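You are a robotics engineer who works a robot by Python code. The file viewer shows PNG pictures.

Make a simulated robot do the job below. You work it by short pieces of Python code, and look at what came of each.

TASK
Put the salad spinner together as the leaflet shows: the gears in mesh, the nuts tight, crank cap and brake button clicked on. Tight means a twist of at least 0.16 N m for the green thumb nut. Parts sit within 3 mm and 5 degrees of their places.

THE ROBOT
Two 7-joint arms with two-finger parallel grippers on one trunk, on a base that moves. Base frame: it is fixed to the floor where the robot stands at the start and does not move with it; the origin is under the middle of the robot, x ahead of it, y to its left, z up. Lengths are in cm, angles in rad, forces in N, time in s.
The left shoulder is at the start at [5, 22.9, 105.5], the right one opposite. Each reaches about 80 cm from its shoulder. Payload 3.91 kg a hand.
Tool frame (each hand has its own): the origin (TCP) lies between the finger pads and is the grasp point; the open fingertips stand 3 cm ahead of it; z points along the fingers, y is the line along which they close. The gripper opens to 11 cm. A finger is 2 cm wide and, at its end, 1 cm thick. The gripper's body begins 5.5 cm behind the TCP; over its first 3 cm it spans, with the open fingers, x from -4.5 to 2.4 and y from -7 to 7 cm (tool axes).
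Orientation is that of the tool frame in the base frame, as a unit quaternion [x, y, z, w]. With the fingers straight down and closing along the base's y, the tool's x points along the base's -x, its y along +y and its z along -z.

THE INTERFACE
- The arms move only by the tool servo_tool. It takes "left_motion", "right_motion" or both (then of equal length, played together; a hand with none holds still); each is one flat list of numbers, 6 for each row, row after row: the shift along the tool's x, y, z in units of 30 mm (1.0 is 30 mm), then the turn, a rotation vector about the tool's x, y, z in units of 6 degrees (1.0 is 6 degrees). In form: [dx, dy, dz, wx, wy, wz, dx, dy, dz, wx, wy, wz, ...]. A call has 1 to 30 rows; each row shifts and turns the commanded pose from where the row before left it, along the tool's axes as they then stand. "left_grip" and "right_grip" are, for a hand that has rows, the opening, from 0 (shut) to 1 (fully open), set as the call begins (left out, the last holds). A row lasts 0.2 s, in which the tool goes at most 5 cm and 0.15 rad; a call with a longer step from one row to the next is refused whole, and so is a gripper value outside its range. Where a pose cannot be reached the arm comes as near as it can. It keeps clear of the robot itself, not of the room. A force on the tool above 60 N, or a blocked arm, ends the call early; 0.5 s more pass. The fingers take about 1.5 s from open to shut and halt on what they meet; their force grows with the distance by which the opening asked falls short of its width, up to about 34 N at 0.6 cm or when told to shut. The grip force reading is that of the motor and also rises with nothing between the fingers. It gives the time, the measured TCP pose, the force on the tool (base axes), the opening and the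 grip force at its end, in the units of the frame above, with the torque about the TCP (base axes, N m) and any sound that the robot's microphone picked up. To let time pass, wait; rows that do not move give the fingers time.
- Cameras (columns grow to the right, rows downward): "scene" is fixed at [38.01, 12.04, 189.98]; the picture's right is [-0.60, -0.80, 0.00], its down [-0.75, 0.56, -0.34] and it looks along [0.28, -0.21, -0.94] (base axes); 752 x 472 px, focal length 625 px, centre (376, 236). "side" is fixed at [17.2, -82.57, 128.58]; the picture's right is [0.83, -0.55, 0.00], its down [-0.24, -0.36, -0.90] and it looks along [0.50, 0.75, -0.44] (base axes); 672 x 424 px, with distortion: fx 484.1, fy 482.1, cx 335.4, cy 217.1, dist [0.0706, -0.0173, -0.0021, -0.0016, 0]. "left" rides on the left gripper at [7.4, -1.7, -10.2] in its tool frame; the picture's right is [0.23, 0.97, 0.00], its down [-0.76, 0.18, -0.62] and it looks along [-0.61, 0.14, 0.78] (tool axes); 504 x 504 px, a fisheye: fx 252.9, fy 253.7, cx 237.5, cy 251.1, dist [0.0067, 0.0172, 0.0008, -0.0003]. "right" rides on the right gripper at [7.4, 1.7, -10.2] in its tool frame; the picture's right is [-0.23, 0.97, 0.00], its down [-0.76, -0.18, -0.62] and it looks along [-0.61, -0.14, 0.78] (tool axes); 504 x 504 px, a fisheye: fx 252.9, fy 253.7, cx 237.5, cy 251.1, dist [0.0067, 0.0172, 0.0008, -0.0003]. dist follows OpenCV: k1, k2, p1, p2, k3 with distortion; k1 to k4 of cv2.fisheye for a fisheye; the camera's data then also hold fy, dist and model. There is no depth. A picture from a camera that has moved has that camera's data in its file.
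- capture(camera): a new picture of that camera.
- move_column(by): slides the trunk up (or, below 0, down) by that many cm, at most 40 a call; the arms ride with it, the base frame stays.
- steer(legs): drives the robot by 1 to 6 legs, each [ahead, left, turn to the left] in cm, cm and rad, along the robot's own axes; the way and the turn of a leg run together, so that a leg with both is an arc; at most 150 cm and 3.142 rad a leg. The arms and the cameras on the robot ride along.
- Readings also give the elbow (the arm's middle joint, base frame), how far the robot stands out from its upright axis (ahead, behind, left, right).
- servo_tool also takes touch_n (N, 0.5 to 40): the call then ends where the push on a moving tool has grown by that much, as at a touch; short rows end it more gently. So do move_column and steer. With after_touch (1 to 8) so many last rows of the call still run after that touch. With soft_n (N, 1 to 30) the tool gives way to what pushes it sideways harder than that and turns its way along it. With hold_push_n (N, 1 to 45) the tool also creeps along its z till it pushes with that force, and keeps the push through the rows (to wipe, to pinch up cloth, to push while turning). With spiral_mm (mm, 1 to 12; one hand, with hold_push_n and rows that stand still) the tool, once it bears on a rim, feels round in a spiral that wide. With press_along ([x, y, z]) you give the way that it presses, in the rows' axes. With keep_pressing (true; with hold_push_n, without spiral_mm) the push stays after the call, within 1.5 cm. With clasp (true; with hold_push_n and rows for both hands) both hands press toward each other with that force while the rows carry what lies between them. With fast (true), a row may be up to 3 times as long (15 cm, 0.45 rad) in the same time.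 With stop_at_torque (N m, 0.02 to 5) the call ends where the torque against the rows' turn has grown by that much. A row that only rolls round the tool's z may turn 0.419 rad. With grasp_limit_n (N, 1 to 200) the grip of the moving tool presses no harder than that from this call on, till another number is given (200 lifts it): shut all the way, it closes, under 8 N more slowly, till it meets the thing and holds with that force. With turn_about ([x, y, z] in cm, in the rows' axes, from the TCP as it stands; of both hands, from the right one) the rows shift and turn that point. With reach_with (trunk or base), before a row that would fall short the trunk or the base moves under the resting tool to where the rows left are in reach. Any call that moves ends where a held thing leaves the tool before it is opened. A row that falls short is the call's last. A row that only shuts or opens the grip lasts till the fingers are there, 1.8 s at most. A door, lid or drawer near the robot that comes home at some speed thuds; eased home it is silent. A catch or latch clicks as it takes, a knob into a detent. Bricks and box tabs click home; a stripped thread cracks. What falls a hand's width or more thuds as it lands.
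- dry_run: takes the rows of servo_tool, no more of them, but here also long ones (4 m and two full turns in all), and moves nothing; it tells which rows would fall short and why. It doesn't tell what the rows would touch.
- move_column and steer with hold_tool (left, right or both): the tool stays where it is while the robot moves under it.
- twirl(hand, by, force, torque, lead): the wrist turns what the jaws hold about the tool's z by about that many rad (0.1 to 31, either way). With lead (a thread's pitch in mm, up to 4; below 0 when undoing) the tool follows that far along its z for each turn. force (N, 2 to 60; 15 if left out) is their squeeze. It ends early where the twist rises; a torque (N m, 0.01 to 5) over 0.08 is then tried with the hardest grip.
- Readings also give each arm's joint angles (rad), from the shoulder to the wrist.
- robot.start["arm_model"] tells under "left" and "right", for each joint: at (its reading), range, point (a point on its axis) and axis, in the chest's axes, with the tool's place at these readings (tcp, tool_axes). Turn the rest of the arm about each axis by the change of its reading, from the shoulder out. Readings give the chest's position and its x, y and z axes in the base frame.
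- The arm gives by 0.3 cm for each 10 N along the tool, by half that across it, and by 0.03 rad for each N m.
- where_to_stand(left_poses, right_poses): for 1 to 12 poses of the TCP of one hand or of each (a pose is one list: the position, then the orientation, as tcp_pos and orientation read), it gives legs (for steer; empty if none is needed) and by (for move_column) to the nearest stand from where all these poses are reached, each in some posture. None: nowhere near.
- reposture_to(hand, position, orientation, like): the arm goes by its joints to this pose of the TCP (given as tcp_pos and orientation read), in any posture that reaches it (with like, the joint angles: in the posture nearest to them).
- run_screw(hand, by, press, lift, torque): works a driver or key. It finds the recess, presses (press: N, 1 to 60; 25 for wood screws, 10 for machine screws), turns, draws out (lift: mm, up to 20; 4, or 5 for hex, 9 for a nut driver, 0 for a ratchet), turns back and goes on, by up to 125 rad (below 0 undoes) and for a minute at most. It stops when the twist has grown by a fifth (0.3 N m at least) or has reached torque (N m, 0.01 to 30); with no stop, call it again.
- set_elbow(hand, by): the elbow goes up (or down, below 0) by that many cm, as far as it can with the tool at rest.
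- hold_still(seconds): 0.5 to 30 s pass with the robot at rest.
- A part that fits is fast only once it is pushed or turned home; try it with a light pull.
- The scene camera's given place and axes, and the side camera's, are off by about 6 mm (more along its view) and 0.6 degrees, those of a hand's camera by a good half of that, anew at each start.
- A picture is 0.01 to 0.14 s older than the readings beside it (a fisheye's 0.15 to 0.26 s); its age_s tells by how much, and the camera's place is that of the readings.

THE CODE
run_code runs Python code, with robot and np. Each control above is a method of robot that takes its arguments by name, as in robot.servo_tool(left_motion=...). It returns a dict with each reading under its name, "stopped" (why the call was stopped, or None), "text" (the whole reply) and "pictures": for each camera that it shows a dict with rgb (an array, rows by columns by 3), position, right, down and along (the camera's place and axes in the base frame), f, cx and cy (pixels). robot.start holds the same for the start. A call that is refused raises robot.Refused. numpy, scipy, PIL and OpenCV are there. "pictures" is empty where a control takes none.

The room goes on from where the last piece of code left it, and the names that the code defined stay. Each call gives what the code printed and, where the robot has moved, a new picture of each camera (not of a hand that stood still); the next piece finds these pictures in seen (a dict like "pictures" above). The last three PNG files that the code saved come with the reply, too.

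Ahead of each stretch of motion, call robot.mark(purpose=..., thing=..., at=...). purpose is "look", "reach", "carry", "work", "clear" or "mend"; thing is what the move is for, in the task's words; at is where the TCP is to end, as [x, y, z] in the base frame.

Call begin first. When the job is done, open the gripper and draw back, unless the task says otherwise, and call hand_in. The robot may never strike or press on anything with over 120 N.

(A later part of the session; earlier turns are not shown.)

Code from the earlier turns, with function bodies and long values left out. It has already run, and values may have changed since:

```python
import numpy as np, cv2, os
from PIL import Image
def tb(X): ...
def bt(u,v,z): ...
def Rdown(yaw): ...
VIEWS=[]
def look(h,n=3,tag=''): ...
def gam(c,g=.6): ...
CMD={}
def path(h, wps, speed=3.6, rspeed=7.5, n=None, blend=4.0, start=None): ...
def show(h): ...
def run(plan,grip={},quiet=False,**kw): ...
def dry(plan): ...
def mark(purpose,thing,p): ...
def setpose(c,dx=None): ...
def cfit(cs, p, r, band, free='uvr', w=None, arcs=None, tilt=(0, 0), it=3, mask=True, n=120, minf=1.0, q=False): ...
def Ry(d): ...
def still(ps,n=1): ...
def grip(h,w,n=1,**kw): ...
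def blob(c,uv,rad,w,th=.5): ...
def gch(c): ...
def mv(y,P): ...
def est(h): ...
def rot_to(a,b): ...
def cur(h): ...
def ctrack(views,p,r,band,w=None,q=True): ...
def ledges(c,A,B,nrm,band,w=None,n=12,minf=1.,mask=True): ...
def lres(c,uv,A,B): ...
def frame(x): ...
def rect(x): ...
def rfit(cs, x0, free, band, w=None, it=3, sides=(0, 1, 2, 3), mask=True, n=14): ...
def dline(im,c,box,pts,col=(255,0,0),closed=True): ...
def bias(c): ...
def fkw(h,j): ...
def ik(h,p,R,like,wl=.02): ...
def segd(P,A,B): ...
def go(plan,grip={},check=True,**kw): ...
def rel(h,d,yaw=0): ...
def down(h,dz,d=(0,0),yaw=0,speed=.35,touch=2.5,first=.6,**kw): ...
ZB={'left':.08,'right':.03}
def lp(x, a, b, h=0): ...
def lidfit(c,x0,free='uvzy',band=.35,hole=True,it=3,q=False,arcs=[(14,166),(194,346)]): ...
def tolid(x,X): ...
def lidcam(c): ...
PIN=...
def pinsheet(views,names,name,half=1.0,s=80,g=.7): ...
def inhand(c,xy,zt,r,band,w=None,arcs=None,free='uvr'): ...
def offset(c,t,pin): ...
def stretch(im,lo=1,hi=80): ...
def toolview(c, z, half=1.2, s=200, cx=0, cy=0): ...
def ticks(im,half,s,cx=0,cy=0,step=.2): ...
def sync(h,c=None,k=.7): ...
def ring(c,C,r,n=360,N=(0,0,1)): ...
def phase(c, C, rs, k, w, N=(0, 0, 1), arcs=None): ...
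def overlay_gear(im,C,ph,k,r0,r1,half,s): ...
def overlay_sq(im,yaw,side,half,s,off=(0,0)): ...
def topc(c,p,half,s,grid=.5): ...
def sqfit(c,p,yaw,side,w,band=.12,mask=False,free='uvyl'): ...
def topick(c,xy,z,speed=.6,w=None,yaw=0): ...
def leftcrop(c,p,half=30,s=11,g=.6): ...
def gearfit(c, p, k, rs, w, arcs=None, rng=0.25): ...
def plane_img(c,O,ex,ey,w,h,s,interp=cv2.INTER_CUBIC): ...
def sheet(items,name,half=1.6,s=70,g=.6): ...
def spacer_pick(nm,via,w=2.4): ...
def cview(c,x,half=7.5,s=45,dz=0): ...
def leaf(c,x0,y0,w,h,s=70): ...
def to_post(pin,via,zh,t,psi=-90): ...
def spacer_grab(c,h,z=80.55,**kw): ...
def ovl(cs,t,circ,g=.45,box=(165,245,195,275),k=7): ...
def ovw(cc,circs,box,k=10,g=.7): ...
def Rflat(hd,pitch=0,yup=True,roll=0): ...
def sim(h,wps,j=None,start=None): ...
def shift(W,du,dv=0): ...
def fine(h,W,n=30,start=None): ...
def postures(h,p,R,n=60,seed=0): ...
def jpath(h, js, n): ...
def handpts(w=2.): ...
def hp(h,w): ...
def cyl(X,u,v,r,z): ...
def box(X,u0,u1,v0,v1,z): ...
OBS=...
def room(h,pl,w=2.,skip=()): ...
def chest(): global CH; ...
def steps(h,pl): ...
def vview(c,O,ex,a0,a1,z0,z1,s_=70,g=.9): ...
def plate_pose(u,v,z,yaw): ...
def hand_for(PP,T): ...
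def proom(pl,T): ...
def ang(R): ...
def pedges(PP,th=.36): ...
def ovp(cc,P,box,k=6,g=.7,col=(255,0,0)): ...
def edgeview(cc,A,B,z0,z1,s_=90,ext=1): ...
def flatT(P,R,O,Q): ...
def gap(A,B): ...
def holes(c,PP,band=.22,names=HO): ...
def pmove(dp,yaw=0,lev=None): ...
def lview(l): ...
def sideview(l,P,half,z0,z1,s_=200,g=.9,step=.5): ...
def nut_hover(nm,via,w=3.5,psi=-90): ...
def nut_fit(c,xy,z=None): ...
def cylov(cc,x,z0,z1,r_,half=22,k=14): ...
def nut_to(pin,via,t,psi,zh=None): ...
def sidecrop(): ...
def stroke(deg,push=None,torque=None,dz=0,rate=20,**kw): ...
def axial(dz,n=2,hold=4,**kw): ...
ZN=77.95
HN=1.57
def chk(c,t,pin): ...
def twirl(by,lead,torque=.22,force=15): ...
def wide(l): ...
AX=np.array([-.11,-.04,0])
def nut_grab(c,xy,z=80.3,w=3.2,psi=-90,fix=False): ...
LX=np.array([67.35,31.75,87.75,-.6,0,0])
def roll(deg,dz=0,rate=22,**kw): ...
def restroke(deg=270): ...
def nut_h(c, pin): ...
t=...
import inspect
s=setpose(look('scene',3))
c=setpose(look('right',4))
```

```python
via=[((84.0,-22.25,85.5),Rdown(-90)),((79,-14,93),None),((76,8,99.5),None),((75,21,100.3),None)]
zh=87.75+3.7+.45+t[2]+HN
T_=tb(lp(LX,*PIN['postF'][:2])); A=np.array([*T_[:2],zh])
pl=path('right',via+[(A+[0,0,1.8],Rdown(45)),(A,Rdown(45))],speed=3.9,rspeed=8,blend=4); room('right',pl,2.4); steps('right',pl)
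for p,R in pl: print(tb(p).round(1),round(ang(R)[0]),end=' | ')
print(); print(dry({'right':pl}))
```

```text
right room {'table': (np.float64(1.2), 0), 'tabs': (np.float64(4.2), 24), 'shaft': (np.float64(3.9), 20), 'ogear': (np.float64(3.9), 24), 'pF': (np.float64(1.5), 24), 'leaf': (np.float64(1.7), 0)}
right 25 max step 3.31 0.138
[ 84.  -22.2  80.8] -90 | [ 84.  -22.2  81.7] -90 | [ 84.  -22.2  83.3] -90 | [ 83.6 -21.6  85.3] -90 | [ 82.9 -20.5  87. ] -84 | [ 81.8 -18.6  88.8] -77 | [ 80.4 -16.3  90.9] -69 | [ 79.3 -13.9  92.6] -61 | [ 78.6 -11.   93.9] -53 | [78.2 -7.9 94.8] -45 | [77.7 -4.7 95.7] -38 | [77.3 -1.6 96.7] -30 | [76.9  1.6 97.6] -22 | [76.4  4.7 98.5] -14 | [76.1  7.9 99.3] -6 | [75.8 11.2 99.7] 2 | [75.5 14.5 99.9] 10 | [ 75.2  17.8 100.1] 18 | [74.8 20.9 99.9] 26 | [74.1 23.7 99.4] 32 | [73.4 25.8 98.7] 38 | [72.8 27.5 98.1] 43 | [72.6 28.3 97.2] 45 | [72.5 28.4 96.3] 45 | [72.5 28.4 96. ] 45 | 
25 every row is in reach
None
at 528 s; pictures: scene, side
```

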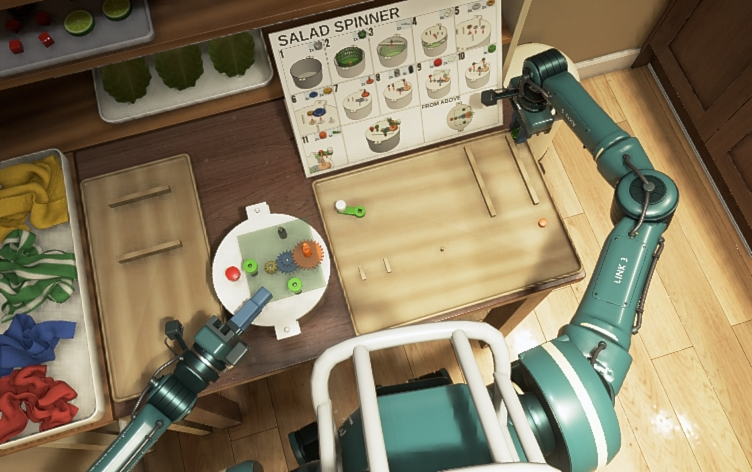

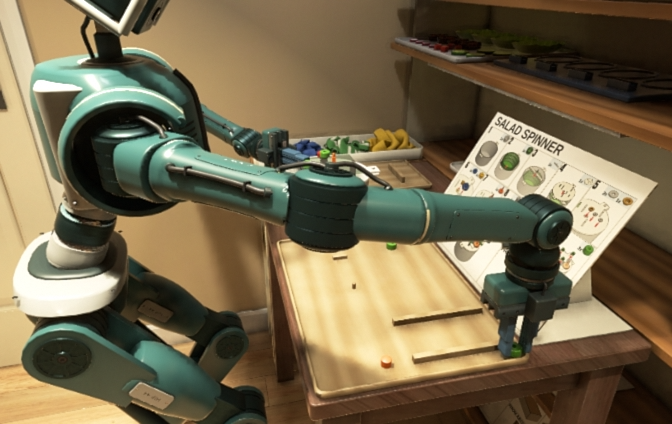

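```python
c,d=nut_to('postF',via,t,45,zh=zh)
sync('right',c)
t2,x=inhand(c,t[:2],t[2],.38,.2,(1,1,1))
Image.fromarray(chk(c,t2,'postF')).save('a.png')
l=setpose(look('left',6)); Image.fromarray(sideview(l,(72.5,28.4),2.2,89.5,95,160,.8,.5)).save('b.png')
```

```text
right room {'table': (np.float64(1.2), 0), 'tabs': (np.float64(4.2), 24), 'shaft': (np.float64(3.9), 20), 'ogear': (np.float64(4.0), 24), 'pF': (np.float64(1.5), 24), 'leaf': (np.float64(1.7), 0)}
right 25 max step 3.32 0.138
to left hand 7.7
right cmd [72.52 28.49 96.  ] 45.0 [0. 0.] | meas [72.52 28.53 95.97] 44.52 [0. 0.] | fk [72.46 28.54 96.03] 44.7 [0.01 0.02] | F [-0.2  0.5 -0.3] T [0.02 0.03 0.01] w 2.3 gf 15.3 j [1.81, 0.059, -1.609, 1.25, -1.337, 1.623, -2.637]
t 534.1 stopped None chest [ 24.99  19.76 105.72]
   > left_mean force: [0.32, 0.13, 0.31]
   > right_mean force: [0.06, 0.11, -0.21]
   > right joints allow a turn about the tool's z of: [6.109, -0.349]
lid right [67.449 31.971 87.802] yaw -0.76 tilt [0. 0.] med 0.14 129 0 [8, 3, 5, 0]
offset [ 0.137  0.143 -5.676]
in hand [ 0.185 -0.05   2.526] r 0.405
at 534 s; pictures: scene, right, side, a.png, b.png
```

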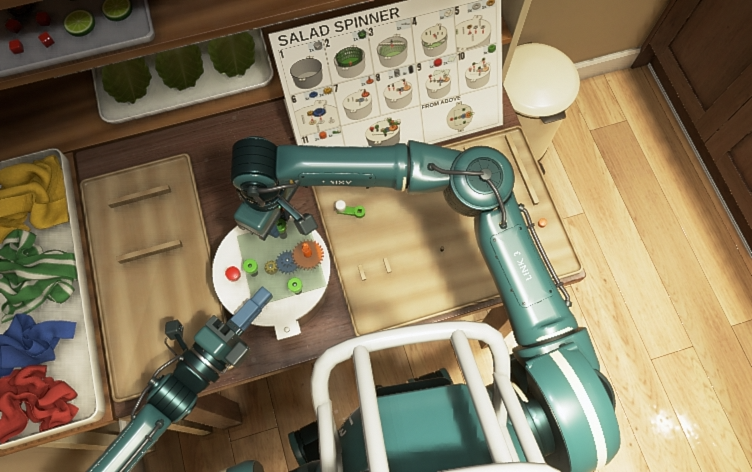

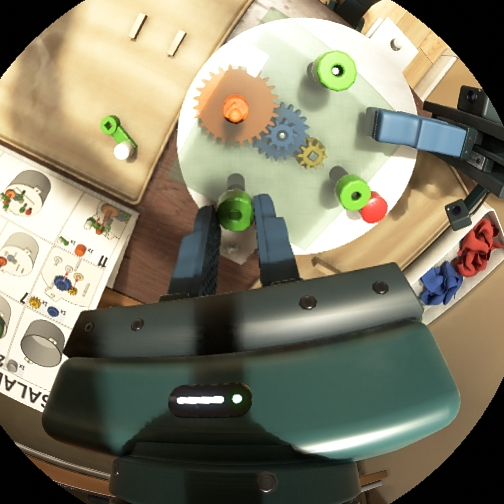

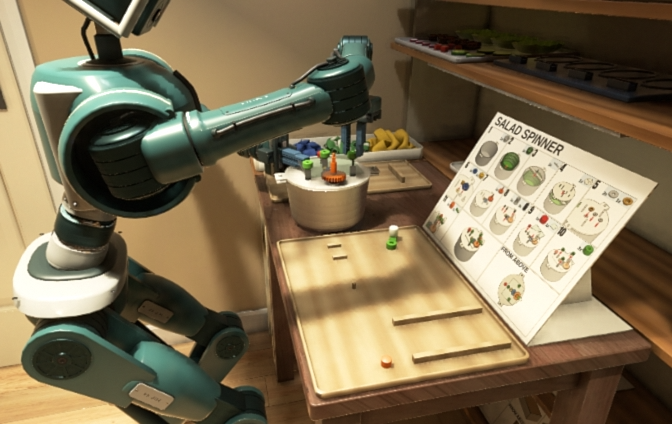

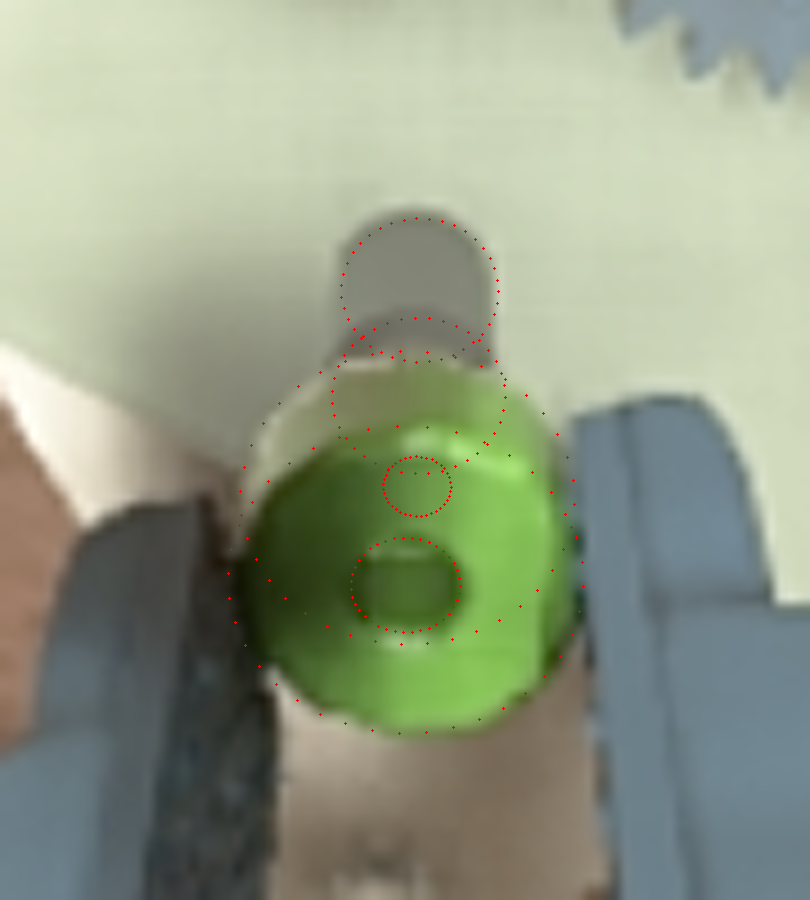

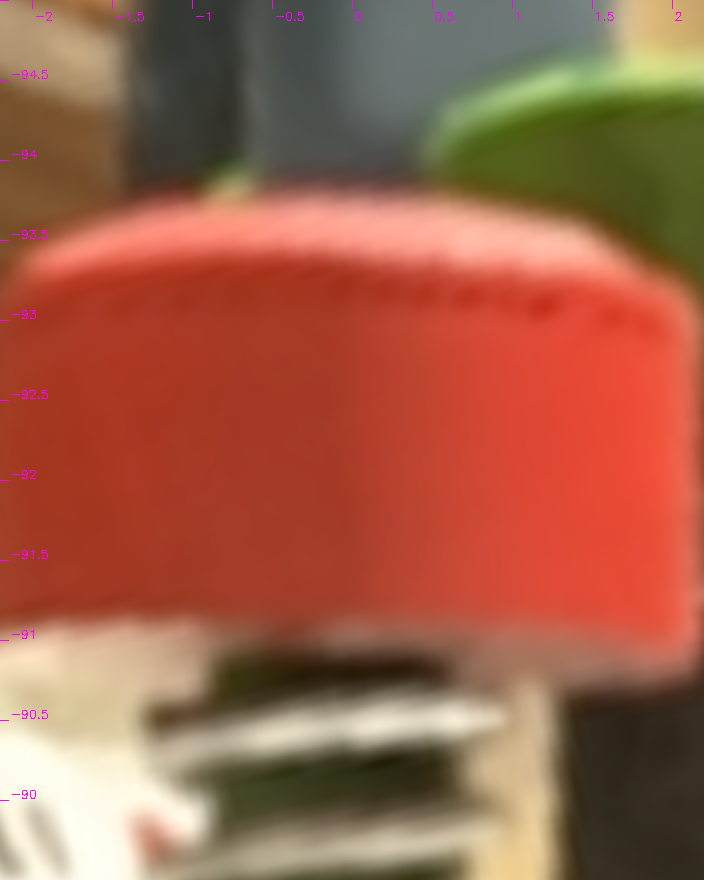

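```python
idx=[(i,v) for i,v in enumerate(VIEWS) if v['hand']=='right' and 'w' in v and 2.2<v['w']<2.4 and 'P' in v][-16:]
for i,v in idx: print(i,tb(v['P']).round(2),round(ang(v['R'])[0],1),v['w'])
sidecrop().save('b.png')
```

```text
175 [62.13 28.56 95.24] 94.8 2.32
176 [62.04 28.57 95.54] 94.8 2.32
179 [62.04 28.57 95.54] 94.8 2.32
180 [67.31 34.98 95.5 ] 0.1 2.32
182 [67.72 34.86 94.36] 0.0 2.32
184 [67.26 35.   94.28] 110.0 2.32
194 [ 59.87 -22.04  80.37] -89.7 2.28
195 [62.07 28.34 95.89] 50.0 2.28
196 [62.13 28.66 95.34] 50.0 2.28
197 [62.14 28.65 95.36] 50.0 2.28
198 [62.17 28.68 94.76] 50.6 2.28
199 [62.09 28.63 94.4 ] 140.5 2.3
200 [62.08 28.63 94.17] 140.4 2.3
205 [ 83.99 -22.36  80.48] -90.0 2.3
207 [ 83.99 -22.36  80.48] -90.0 2.3
208 [72.47 28.55 96.  ] 44.6 2.3
at 534 s; pictures: b.png
```

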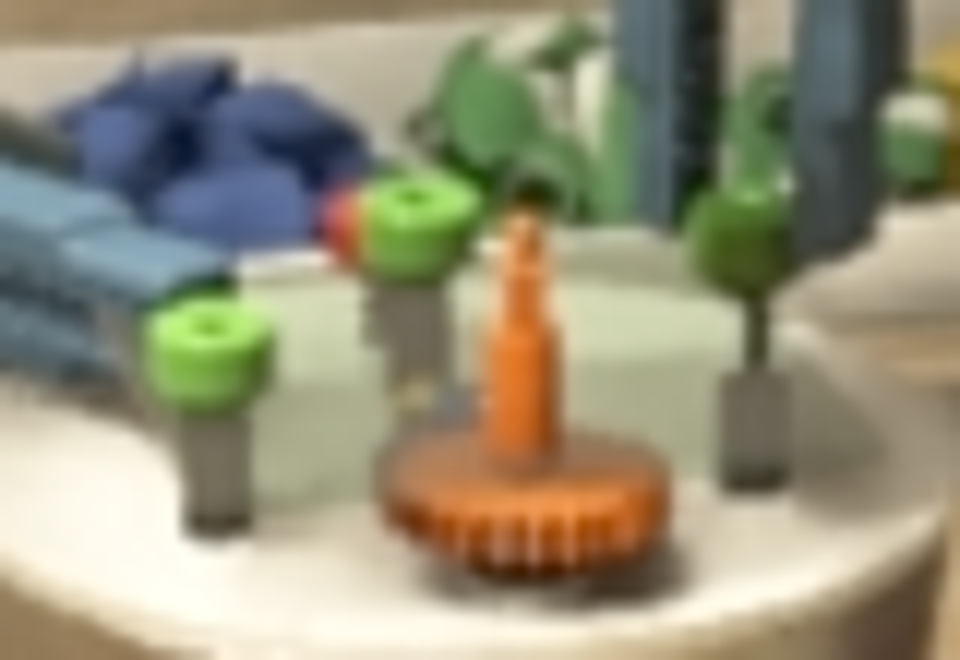

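```python
def cr(cc,box=(180,240,208,265),k=9,g=.6):
    a=gam(cc,g)['rgb'][box[0]:box[1],box[2]:box[3]]; return cv2.resize(np.clip(a,0,255).astype(np.uint8),None,fx=k,fy=k,interpolation=cv2.INTER_CUBIC)
ims=[cr(VIEWS[i]) for i in (194,195,199,205,207,208)]
Image.fromarray(np.vstack([np.hstack(ims[:3]),np.hstack(ims[3:])])).save('a.png')
for i in (194,195,196,199,205,207,208):
    cc=VIEWS[i]; zt=2.53 if i>200 else tb(VIEWS[194]['P'])[2]-ZN
    print(i,end=' '); inhand(cc,(0.05,-.05),zt,.38,.25,(1,1,1))
```

```text
194 in hand [-0.062 -0.023  2.415] r 0.446
195 in hand [-0.031 -0.027  2.416] r 0.361
196 in hand [-0.027 -0.032  2.416] r 0.364
199 in hand [-0.188 -0.079  2.416] r 0.385
205 in hand [ 0.065 -0.064  2.53 ] r 0.45
207 in hand [ 0.066 -0.06   2.53 ] r 0.448
208 in hand [ 0.179 -0.05   2.53 ] r 0.405
at 534 s; pictures: a.png
```

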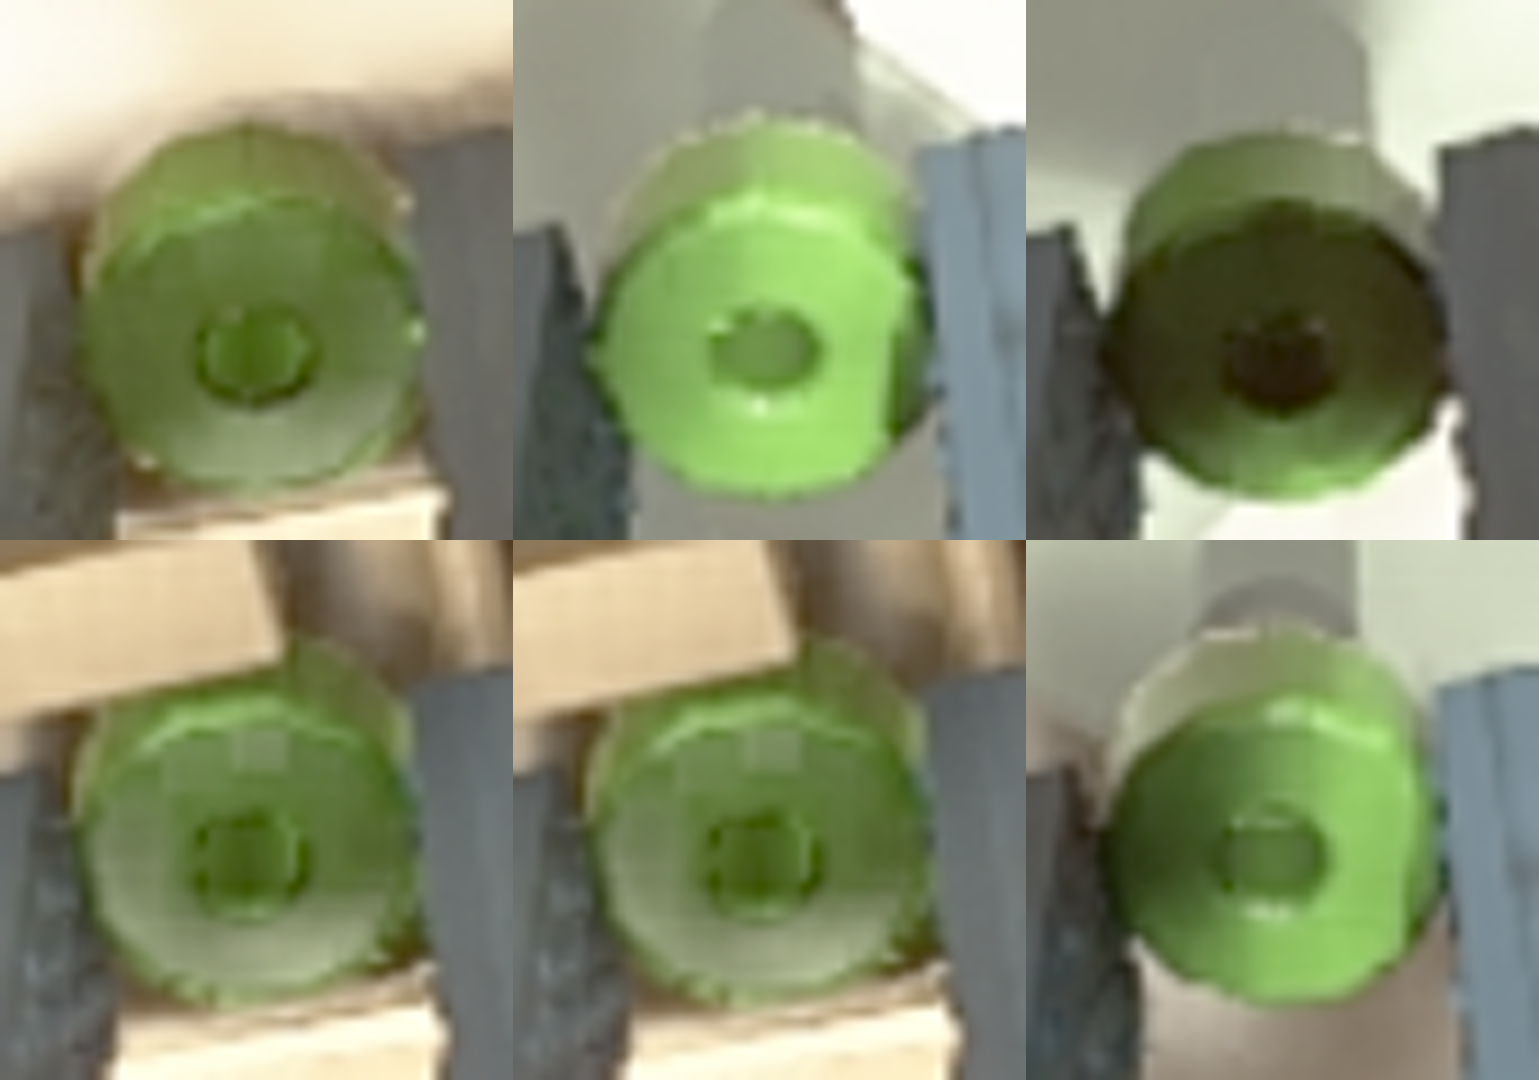

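```python
for i in (195,196,197,198,199,200):
    cc=VIEWS[i]; X_=lidfit(cc,LX,hole=False,free='uvz'); tt,_=inhand(cc,(-.05,-.05),2.415,.38,.25,(1,1,1)); dd=offset(cc,tt,'postN'); print(i,'tool axes',cc['R'].inv().apply(bt(*dd)).round(3))
print('now')
for fr in ('uvz','uvzy'):
    lidfit(c,LX,hole=False,free=fr); dd=offset(c,t2,'postF'); print('tool axes',c['R'].inv().apply(bt(*dd)).round(3))
for pin in ('postL','postN'):
    P=tb(lp(c['lid'],*PIN[pin][:2],4.1)); x=cfit([c],P,.37,.25,'uvr',w=(1,1,1),mask=False,q=True); print(pin,(x[:3]-P).round(3),x[3].round(3))
```

```text
lid right [67.532 31.821 87.719] yaw -0.6 tilt [0. 0.] med 0.24 89 0 [8, 0, 8, 0]
in hand [-0.031 -0.026  2.415] r 0.361
offset [ 0.183  0.229 -5.753]
195 tool axes [-0.292  0.009  5.753]
lid right [67.441 31.882 87.864] yaw -0.6 tilt [0. 0.] med 0.24 87 0 [8, 0, 8, 0]
in hand [-0.026 -0.032  2.415] r 0.364
offset [ 0.033 -0.022 -5.059]
196 tool axes [-0.006 -0.033  5.059]
lid right [67.436 31.864 87.873] yaw -0.6 tilt [0. 0.] med 0.19 87 0 [8, 0, 8, 0]
in hand [-0.026 -0.033  2.415] r 0.365
offset [ 0.018 -0.029 -5.073]
197 tool axes [ 0.007 -0.028  5.073]
lid right [67.409 31.942 87.805] yaw -0.6 tilt [0. 0.] med 0.23 89 0 [8, 0, 8, 0]
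in hand [-0.036 -0.042  2.415] r 0.367
offset [-0.05   0.031 -4.536]
198 tool axes [-0.008  0.069  4.536]
lid right [67.409 31.736 87.771] yaw -0.6 tilt [0. 0.] med 0.13 118 0 [0, 8, 0, 0]
in hand [-0.187 -0.079  2.415] r 0.385
offset [ 0.186 -0.31  -4.216]
199 tool axes [0.346 0.098 4.216]
lid right [67.399 31.719 87.763] yaw -0.6 tilt [0. 0.] med 0.14 119 0 [0, 8, 0, 0]
in hand [-0.18  -0.046  2.415] r 0.437
offset [ 0.204 -0.303 -3.994]
200 tool axes [0.35  0.086 3.995]
now
lid right [67.45  31.973 87.806] yaw -0.6 tilt [0. 0.] med 0.11 129 0 [8, 3, 5, 0]
offset [ 0.24   0.232 -5.672]
tool axes [-3.330e-01 -3.000e-03  5.672e+00]
lid right [67.449 31.971 87.802] yaw -0.76 tilt [0. 0.] med 0.14 129 0 [8, 3, 5, 0]
offset [ 0.23   0.217 -5.676]
tool axes [-0.315 -0.008  5.676]
postL [-0.023 -0.042  0.   ] 0.345
postN [-0.016 -0.053  0.   ] 0.365
at 534 s; pictures: none, as the robot has not moved
```

```python
t=np.array([.135,-.055,2.53]); dd=offset(c,t,'postF'); d=dd-tb(c['R'].apply([0,.05,0])); print(d)
mark('carry','green thumb nut',tuple(cur('right')+[d[0],d[1],-1.1]))
down('right',1.5,d[:2],speed=.2,touch=2.5,first=.12)
c=setpose(look('right',6)); lidfit(c,LX,hole=False,free='uvz'); t2,_=inhand(c,t[:2],t[2],.38,.25,(1,1,1)); dd=offset(c,t,'postF'); print(c['R'].inv().apply(bt(*dd)).round(3))
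Image.fromarray(chk(c,t,'postF')).save('a.png'); sidecrop().save('b.png')
```

```text
offset [ 0.191  0.185 -5.672]
[ 0.22620815  0.14980782 -5.67212801]
right cmd [72.71 28.68 94.99] 45.0 [0. 0.] | meas [72.81 28.61 94.96] 44.52 [-0.16  0.04] | fk [72.66 28.6  94.95] 44.61 [-0.13  0.11] | F [ 0.1  0.6 -0.5] T [0.02 0.03 0.03] w 2.3 gf 15.3 j [1.791, 0.058, -1.618, 1.248, -1.349, 1.607, -2.639]
t 536.5
   > right joints allow a turn about the tool's z of: [6.109, -0.349]
   > stopped in row 9 (right hand): the force on the tool changed by as much as was asked; the commanded pose now lies on the row's line, as far along as the tool got
lid right [67.462 31.945 87.776] yaw -0.6 tilt [0. 0.] med 0.12 129 0 [6, 3, 2, 0]
in hand [ 0.164 -0.061  2.53 ] r 0.406
offset [ 2.000e-03  9.700e-02 -4.583e+00]
[-0.076  0.056  4.583]
at 536 s; pictures: scene, right, side, a.png, b.png
```

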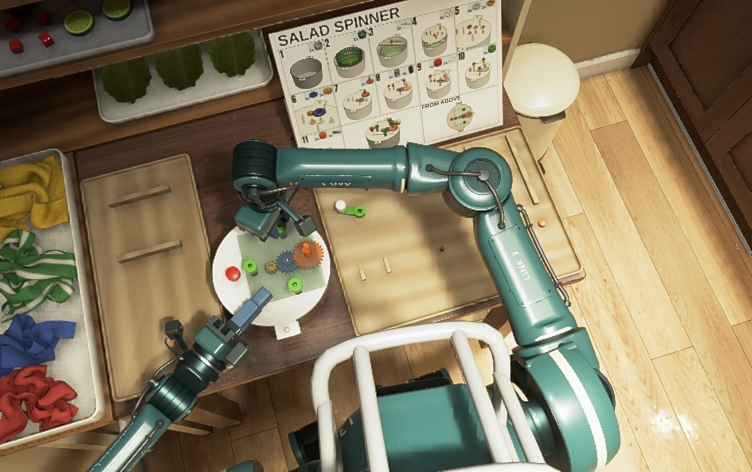

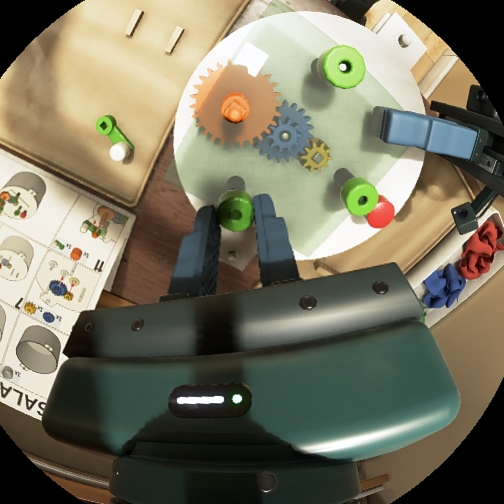

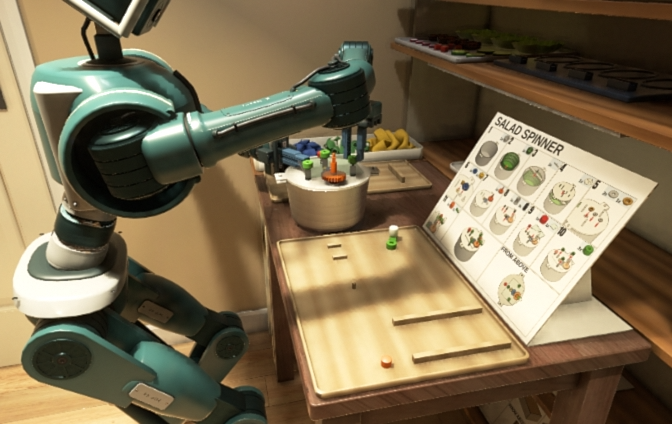

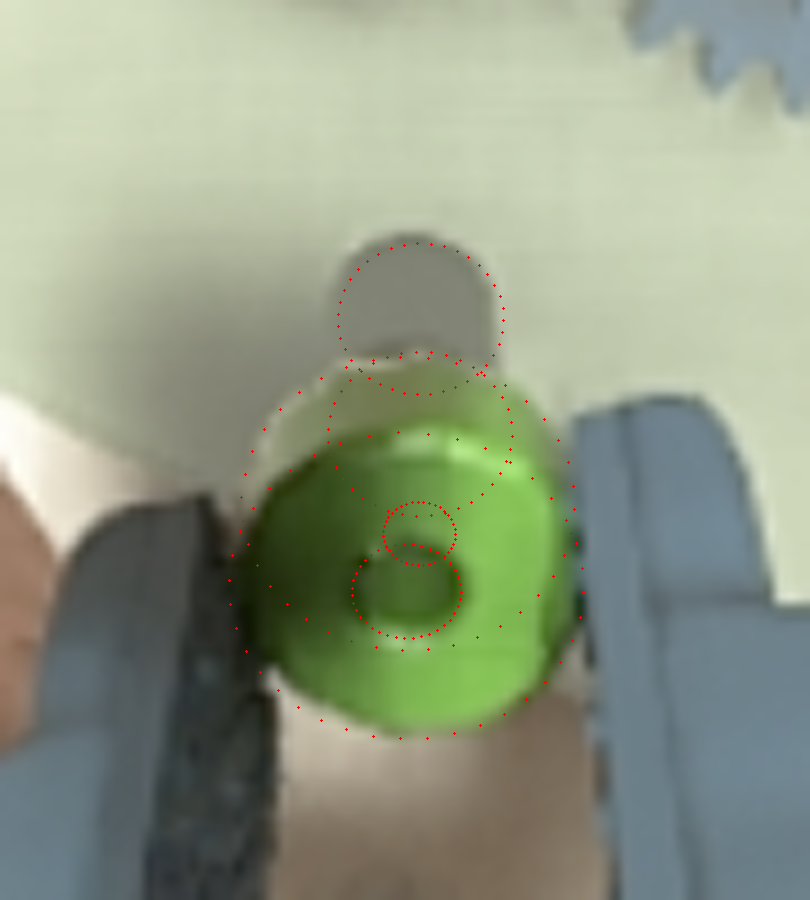

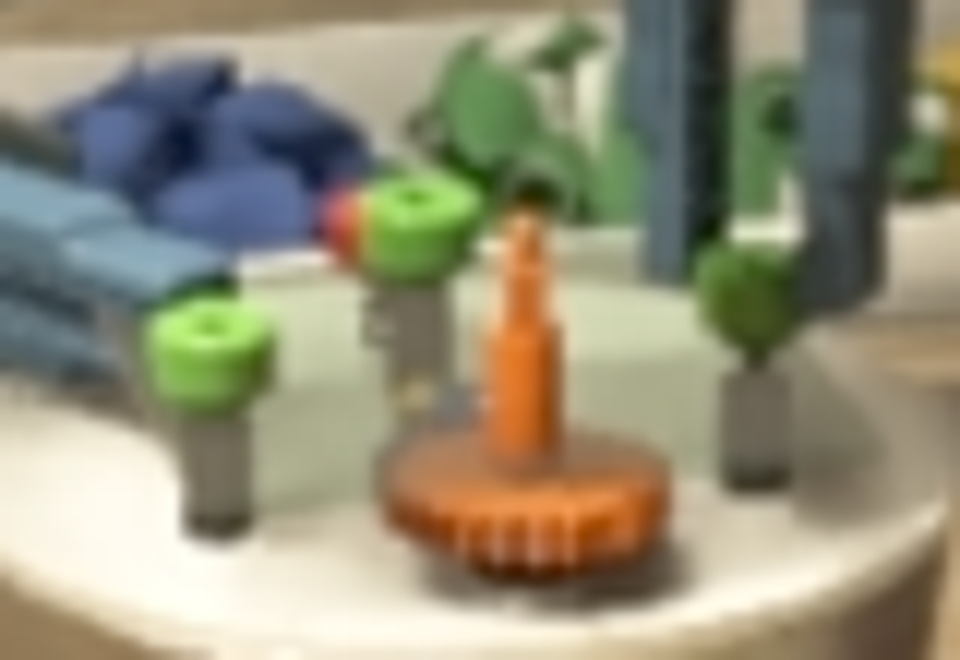

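```python
ta=[.2,.01,0.]
p0,R0=CMD['right']; axis=p0+R0.apply(ta)
mark('work','green thumb nut',tuple(cur('right')))
r=stroke(270,push=2.5,torque=.1,turn_about=ta)
p1,R1=CMD['right']; q=axis-R1.apply(ta); CMD['right']=(np.r_[q[:2],p1[2]],R1); show('right'); print('axis',tb(axis).round(3))
c=setpose(look('right',6)); lidfit(c,LX,hole=False,free='uvz'); t2,_=inhand(c,t[:2],t[2],.38,.25,(1,1,1)); dd=offset(c,t,'postF'); print(c['R'].inv().apply(bt(*dd)).round(3), 'nut h',nut_h(c,'postF'))
Image.fromarray(chk(c,t,'postF')).save('a.png'); sidecrop().save('b.png')
```

```text
right cmd [72.71 28.68 94.89] 135.0 [0. 0.] | meas [72.44 28.71 94.85] 135.02 [-0.14 -0.09] | fk [72.36 28.58 94.86] 134.78 [-0.2  -0.04] | F [-3.6 -2.6  2.5] T [0.02 0.02 0.03] w 2.31 gf 15.8 j [2.009, 0.012, -1.944, 1.258, -1.03, 1.393, 1.993]
fk moved [-0.302 -0.017 -0.089] j7 by 265.4 t 540.0
   > right joints allow a turn about the tool's z of: [1.396, -5.061]
right cmd [72.43 28.7  94.89] 135.0 [0. 0.] | meas [72.44 28.71 94.85] 135.02 [-0.14 -0.09] | fk [72.36 28.58 94.86] 134.78 [-0.2  -0.04] | F [-3.6 -2.6  2.5] T [0.02 0.02 0.03] w 2.31 gf 15.8 j [2.009, 0.012, -1.944, 1.258, -1.03, 1.393, 1.993]
axis [72.563 28.548 94.985]
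lid right [67.248 31.696 87.719] yaw -0.6 tilt [0. 0.] med 1.12 66 0 [0, 8, 0, 8]
in hand [ 0.068 -0.008  2.53 ] r 0.389
offset [-0.079 -0.275 -4.606]
[0.14  0.237 4.606] nut h 5.01632976310891
at 540 s; pictures: scene, right, side, a.png, b.png
```

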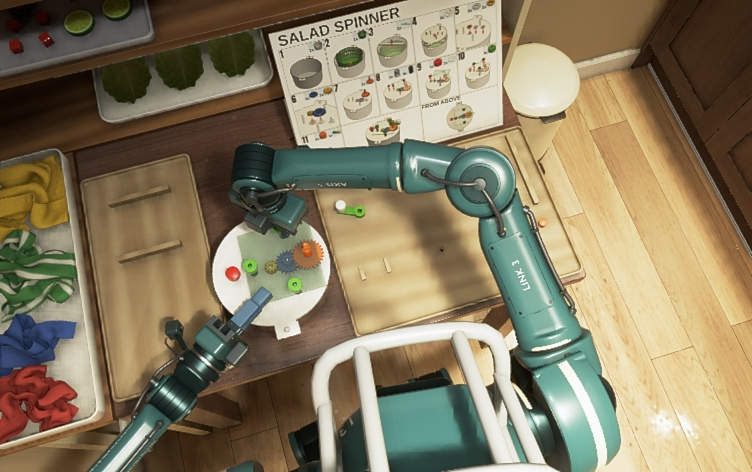

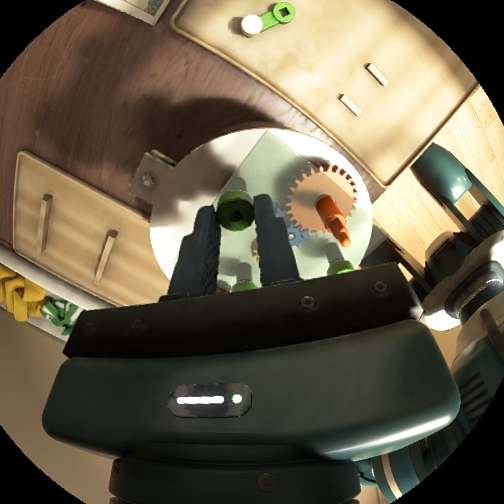

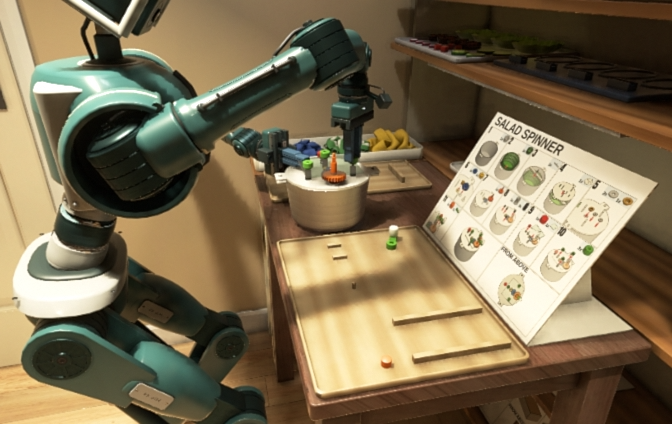

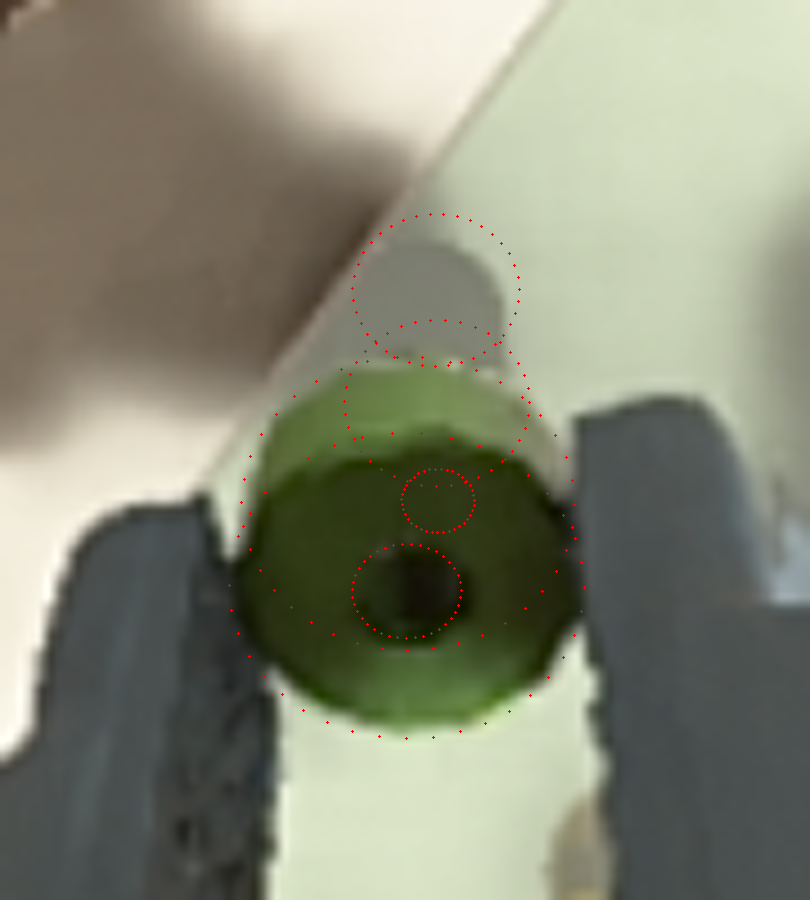

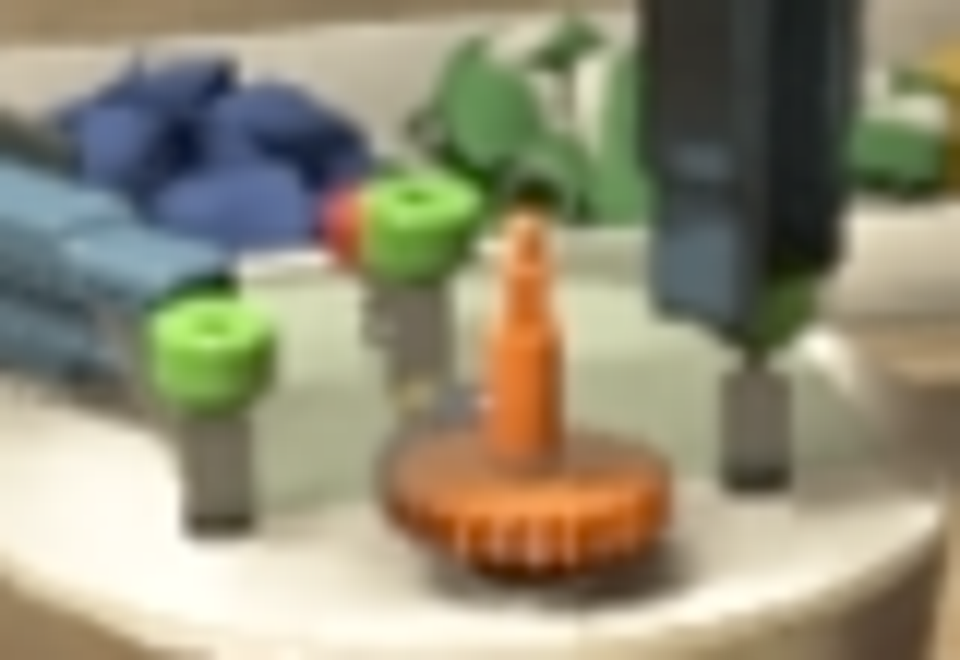

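```python
mark('work','green thumb nut',(72.54,28.44,94.55))
grip('right',3.1,quiet=True); show('right')
R1=CMD['right'][1]; p=cur('right'); q=np.array([72.54,28.44,94.55])
run({'right':[(bt(*(p+(q-p)*.5)),R1),(bt(*q),R1)]},quiet=True)
roll(-270)
c=setpose(look('right',6)); X_=lidfit(c,(67.46,31.94,87.78,-.6,0,0),hole=False,free='uvz'); print('nut h',nut_h(c,'postF'))
dd=offset(c,np.array([AX[0],AX[1],2.2]),'postF'); print('tool',c['R'].inv().apply(bt(*dd)).round(3))
zt=tb(c['P'])[2]-X_[2]-4.52; t2,_=inhand(c,(-.1,-.04),zt,.38,.3,(1,1,1))
Image.fromarray(chk(c,t2,'postF')).save('a.png'); sidecrop().save('b.png')
```

```text
right cmd [72.43 28.7  94.89] 135.0 [0. 0.] | meas [72.48 28.69 94.86] 134.61 [ 0.11 -0.03] | fk [72.37 28.63 94.89] 134.65 [-0.11  0.02] | F [ 0.5 -0.6  0.4] T [-0.01 -0.03  0.01] w 3.08 gf 0.0 j [2.011, 0.012, -1.944, 1.26, -1.03, 1.391, 1.997]
roll -270 fk [72.61 28.28 94.43] F [-0.9 -0.1  0.1] Tz -0.03 w 3.08 j7 -2.627 None []
lid right [67.375 31.81  87.822] yaw -0.6 tilt [0. 0.] med 0.13 126 0 [4, 8, 0, 0]
nut h 4.7102358923182965
offset [-0.186 -0.034 -4.441]
tool [0.163 0.084 4.441]
in hand [-0.086  0.104  2.122] r 0.349
at 545 s; pictures: scene, right, side, a.png, b.png
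```

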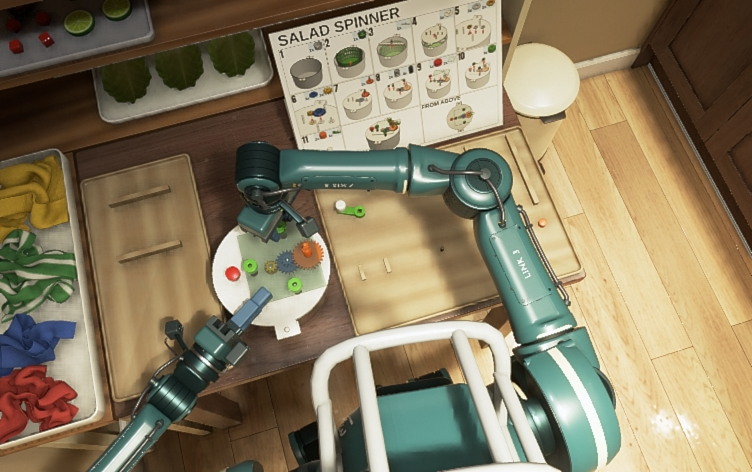

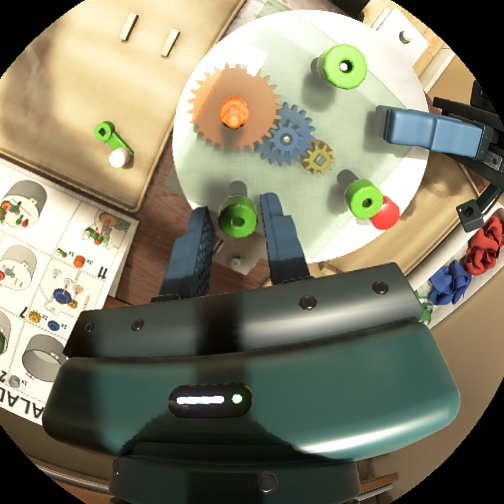

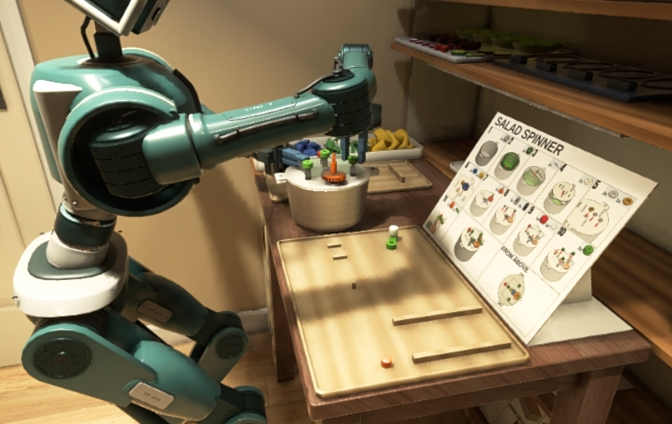

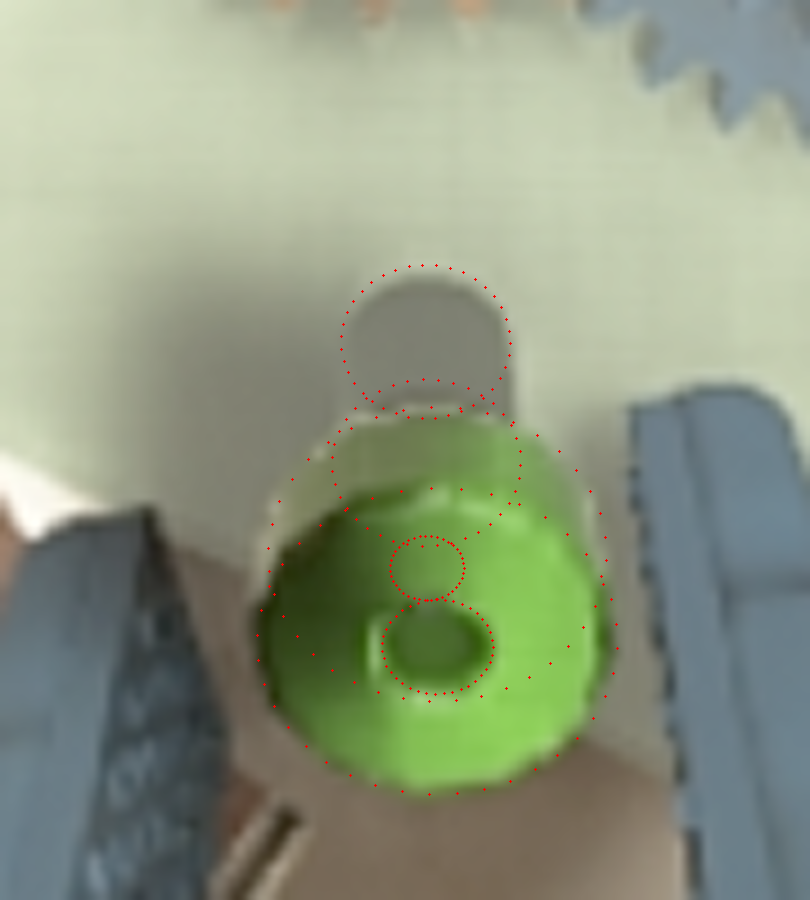

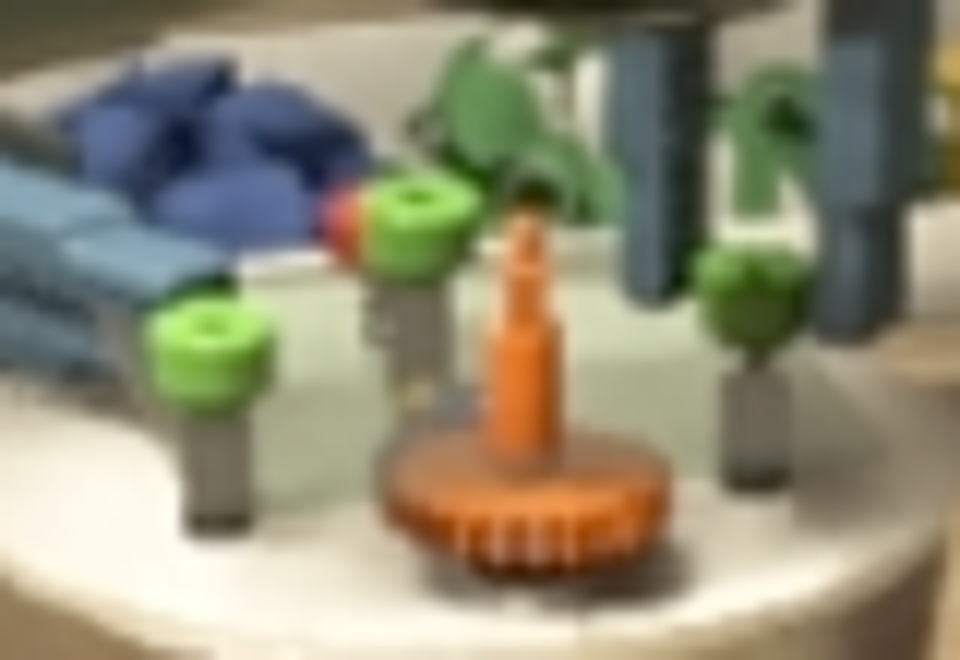

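```python
grip('right',0,quiet=True,grasp_limit_n=15)
r=roll(270,dz=.075,stop_at_torque=.1); print('left F',r['left_wrist_force'])
if not r['stopped'] and np.linalg.norm(r['right_wrist_force'][:2])<4: r=restroke()
show('right'); show('left'); sidecrop().save('b.png')
```

```text
roll 270 fk [72.56 28.4  94.39] F [-2.9  0.6  3.2] Tz 0.03 w 2.33 j7 1.993 None []
left F [1.5, -1.0, -0.7]
roll -270 fk [72.63 28.42 94.26] F [-0.3  0.3 -0.2] Tz 0.02 w 3.09 j7 -2.632 None []
roll 270 fk [72.43 28.34 94.14] F [-3.3  1.3 -1. ] Tz 0.06 w 2.28 j7 2.009 None []
right cmd [72.54 28.44 94.4 ] 135.0 [0. 0.] | meas [72.52 28.48 94.2 ] 134.61 [-0.09  0.14] | fk [72.43 28.34 94.14] 134.72 [-0.1   0.01] | F [-3.3  1.3 -1. ] T [ 0.01 -0.01  0.06] w 2.28 gf 12.8 j [1.979, 0.026, -1.922, 1.271, -1.072, 1.395, 2.009]
left cmd [61.2  35.61 90.34] -56.44 [-0.01  0.  ] | meas [61.18 35.62 90.45] -56.41 [-0.31 -0.12] | fk [61.07 35.5  90.36] -56.49 [-0.31 -0.08] | F [ 1.4 -2.1 -0.1] T [ 0.04 -0.04  0.04] w 0.38 gf 33.8 j [0.552, 1.307, -1.096, 2.292, 0.648, 0.248, -1.185]
at 558 s; pictures: scene, right, side, b.png
```

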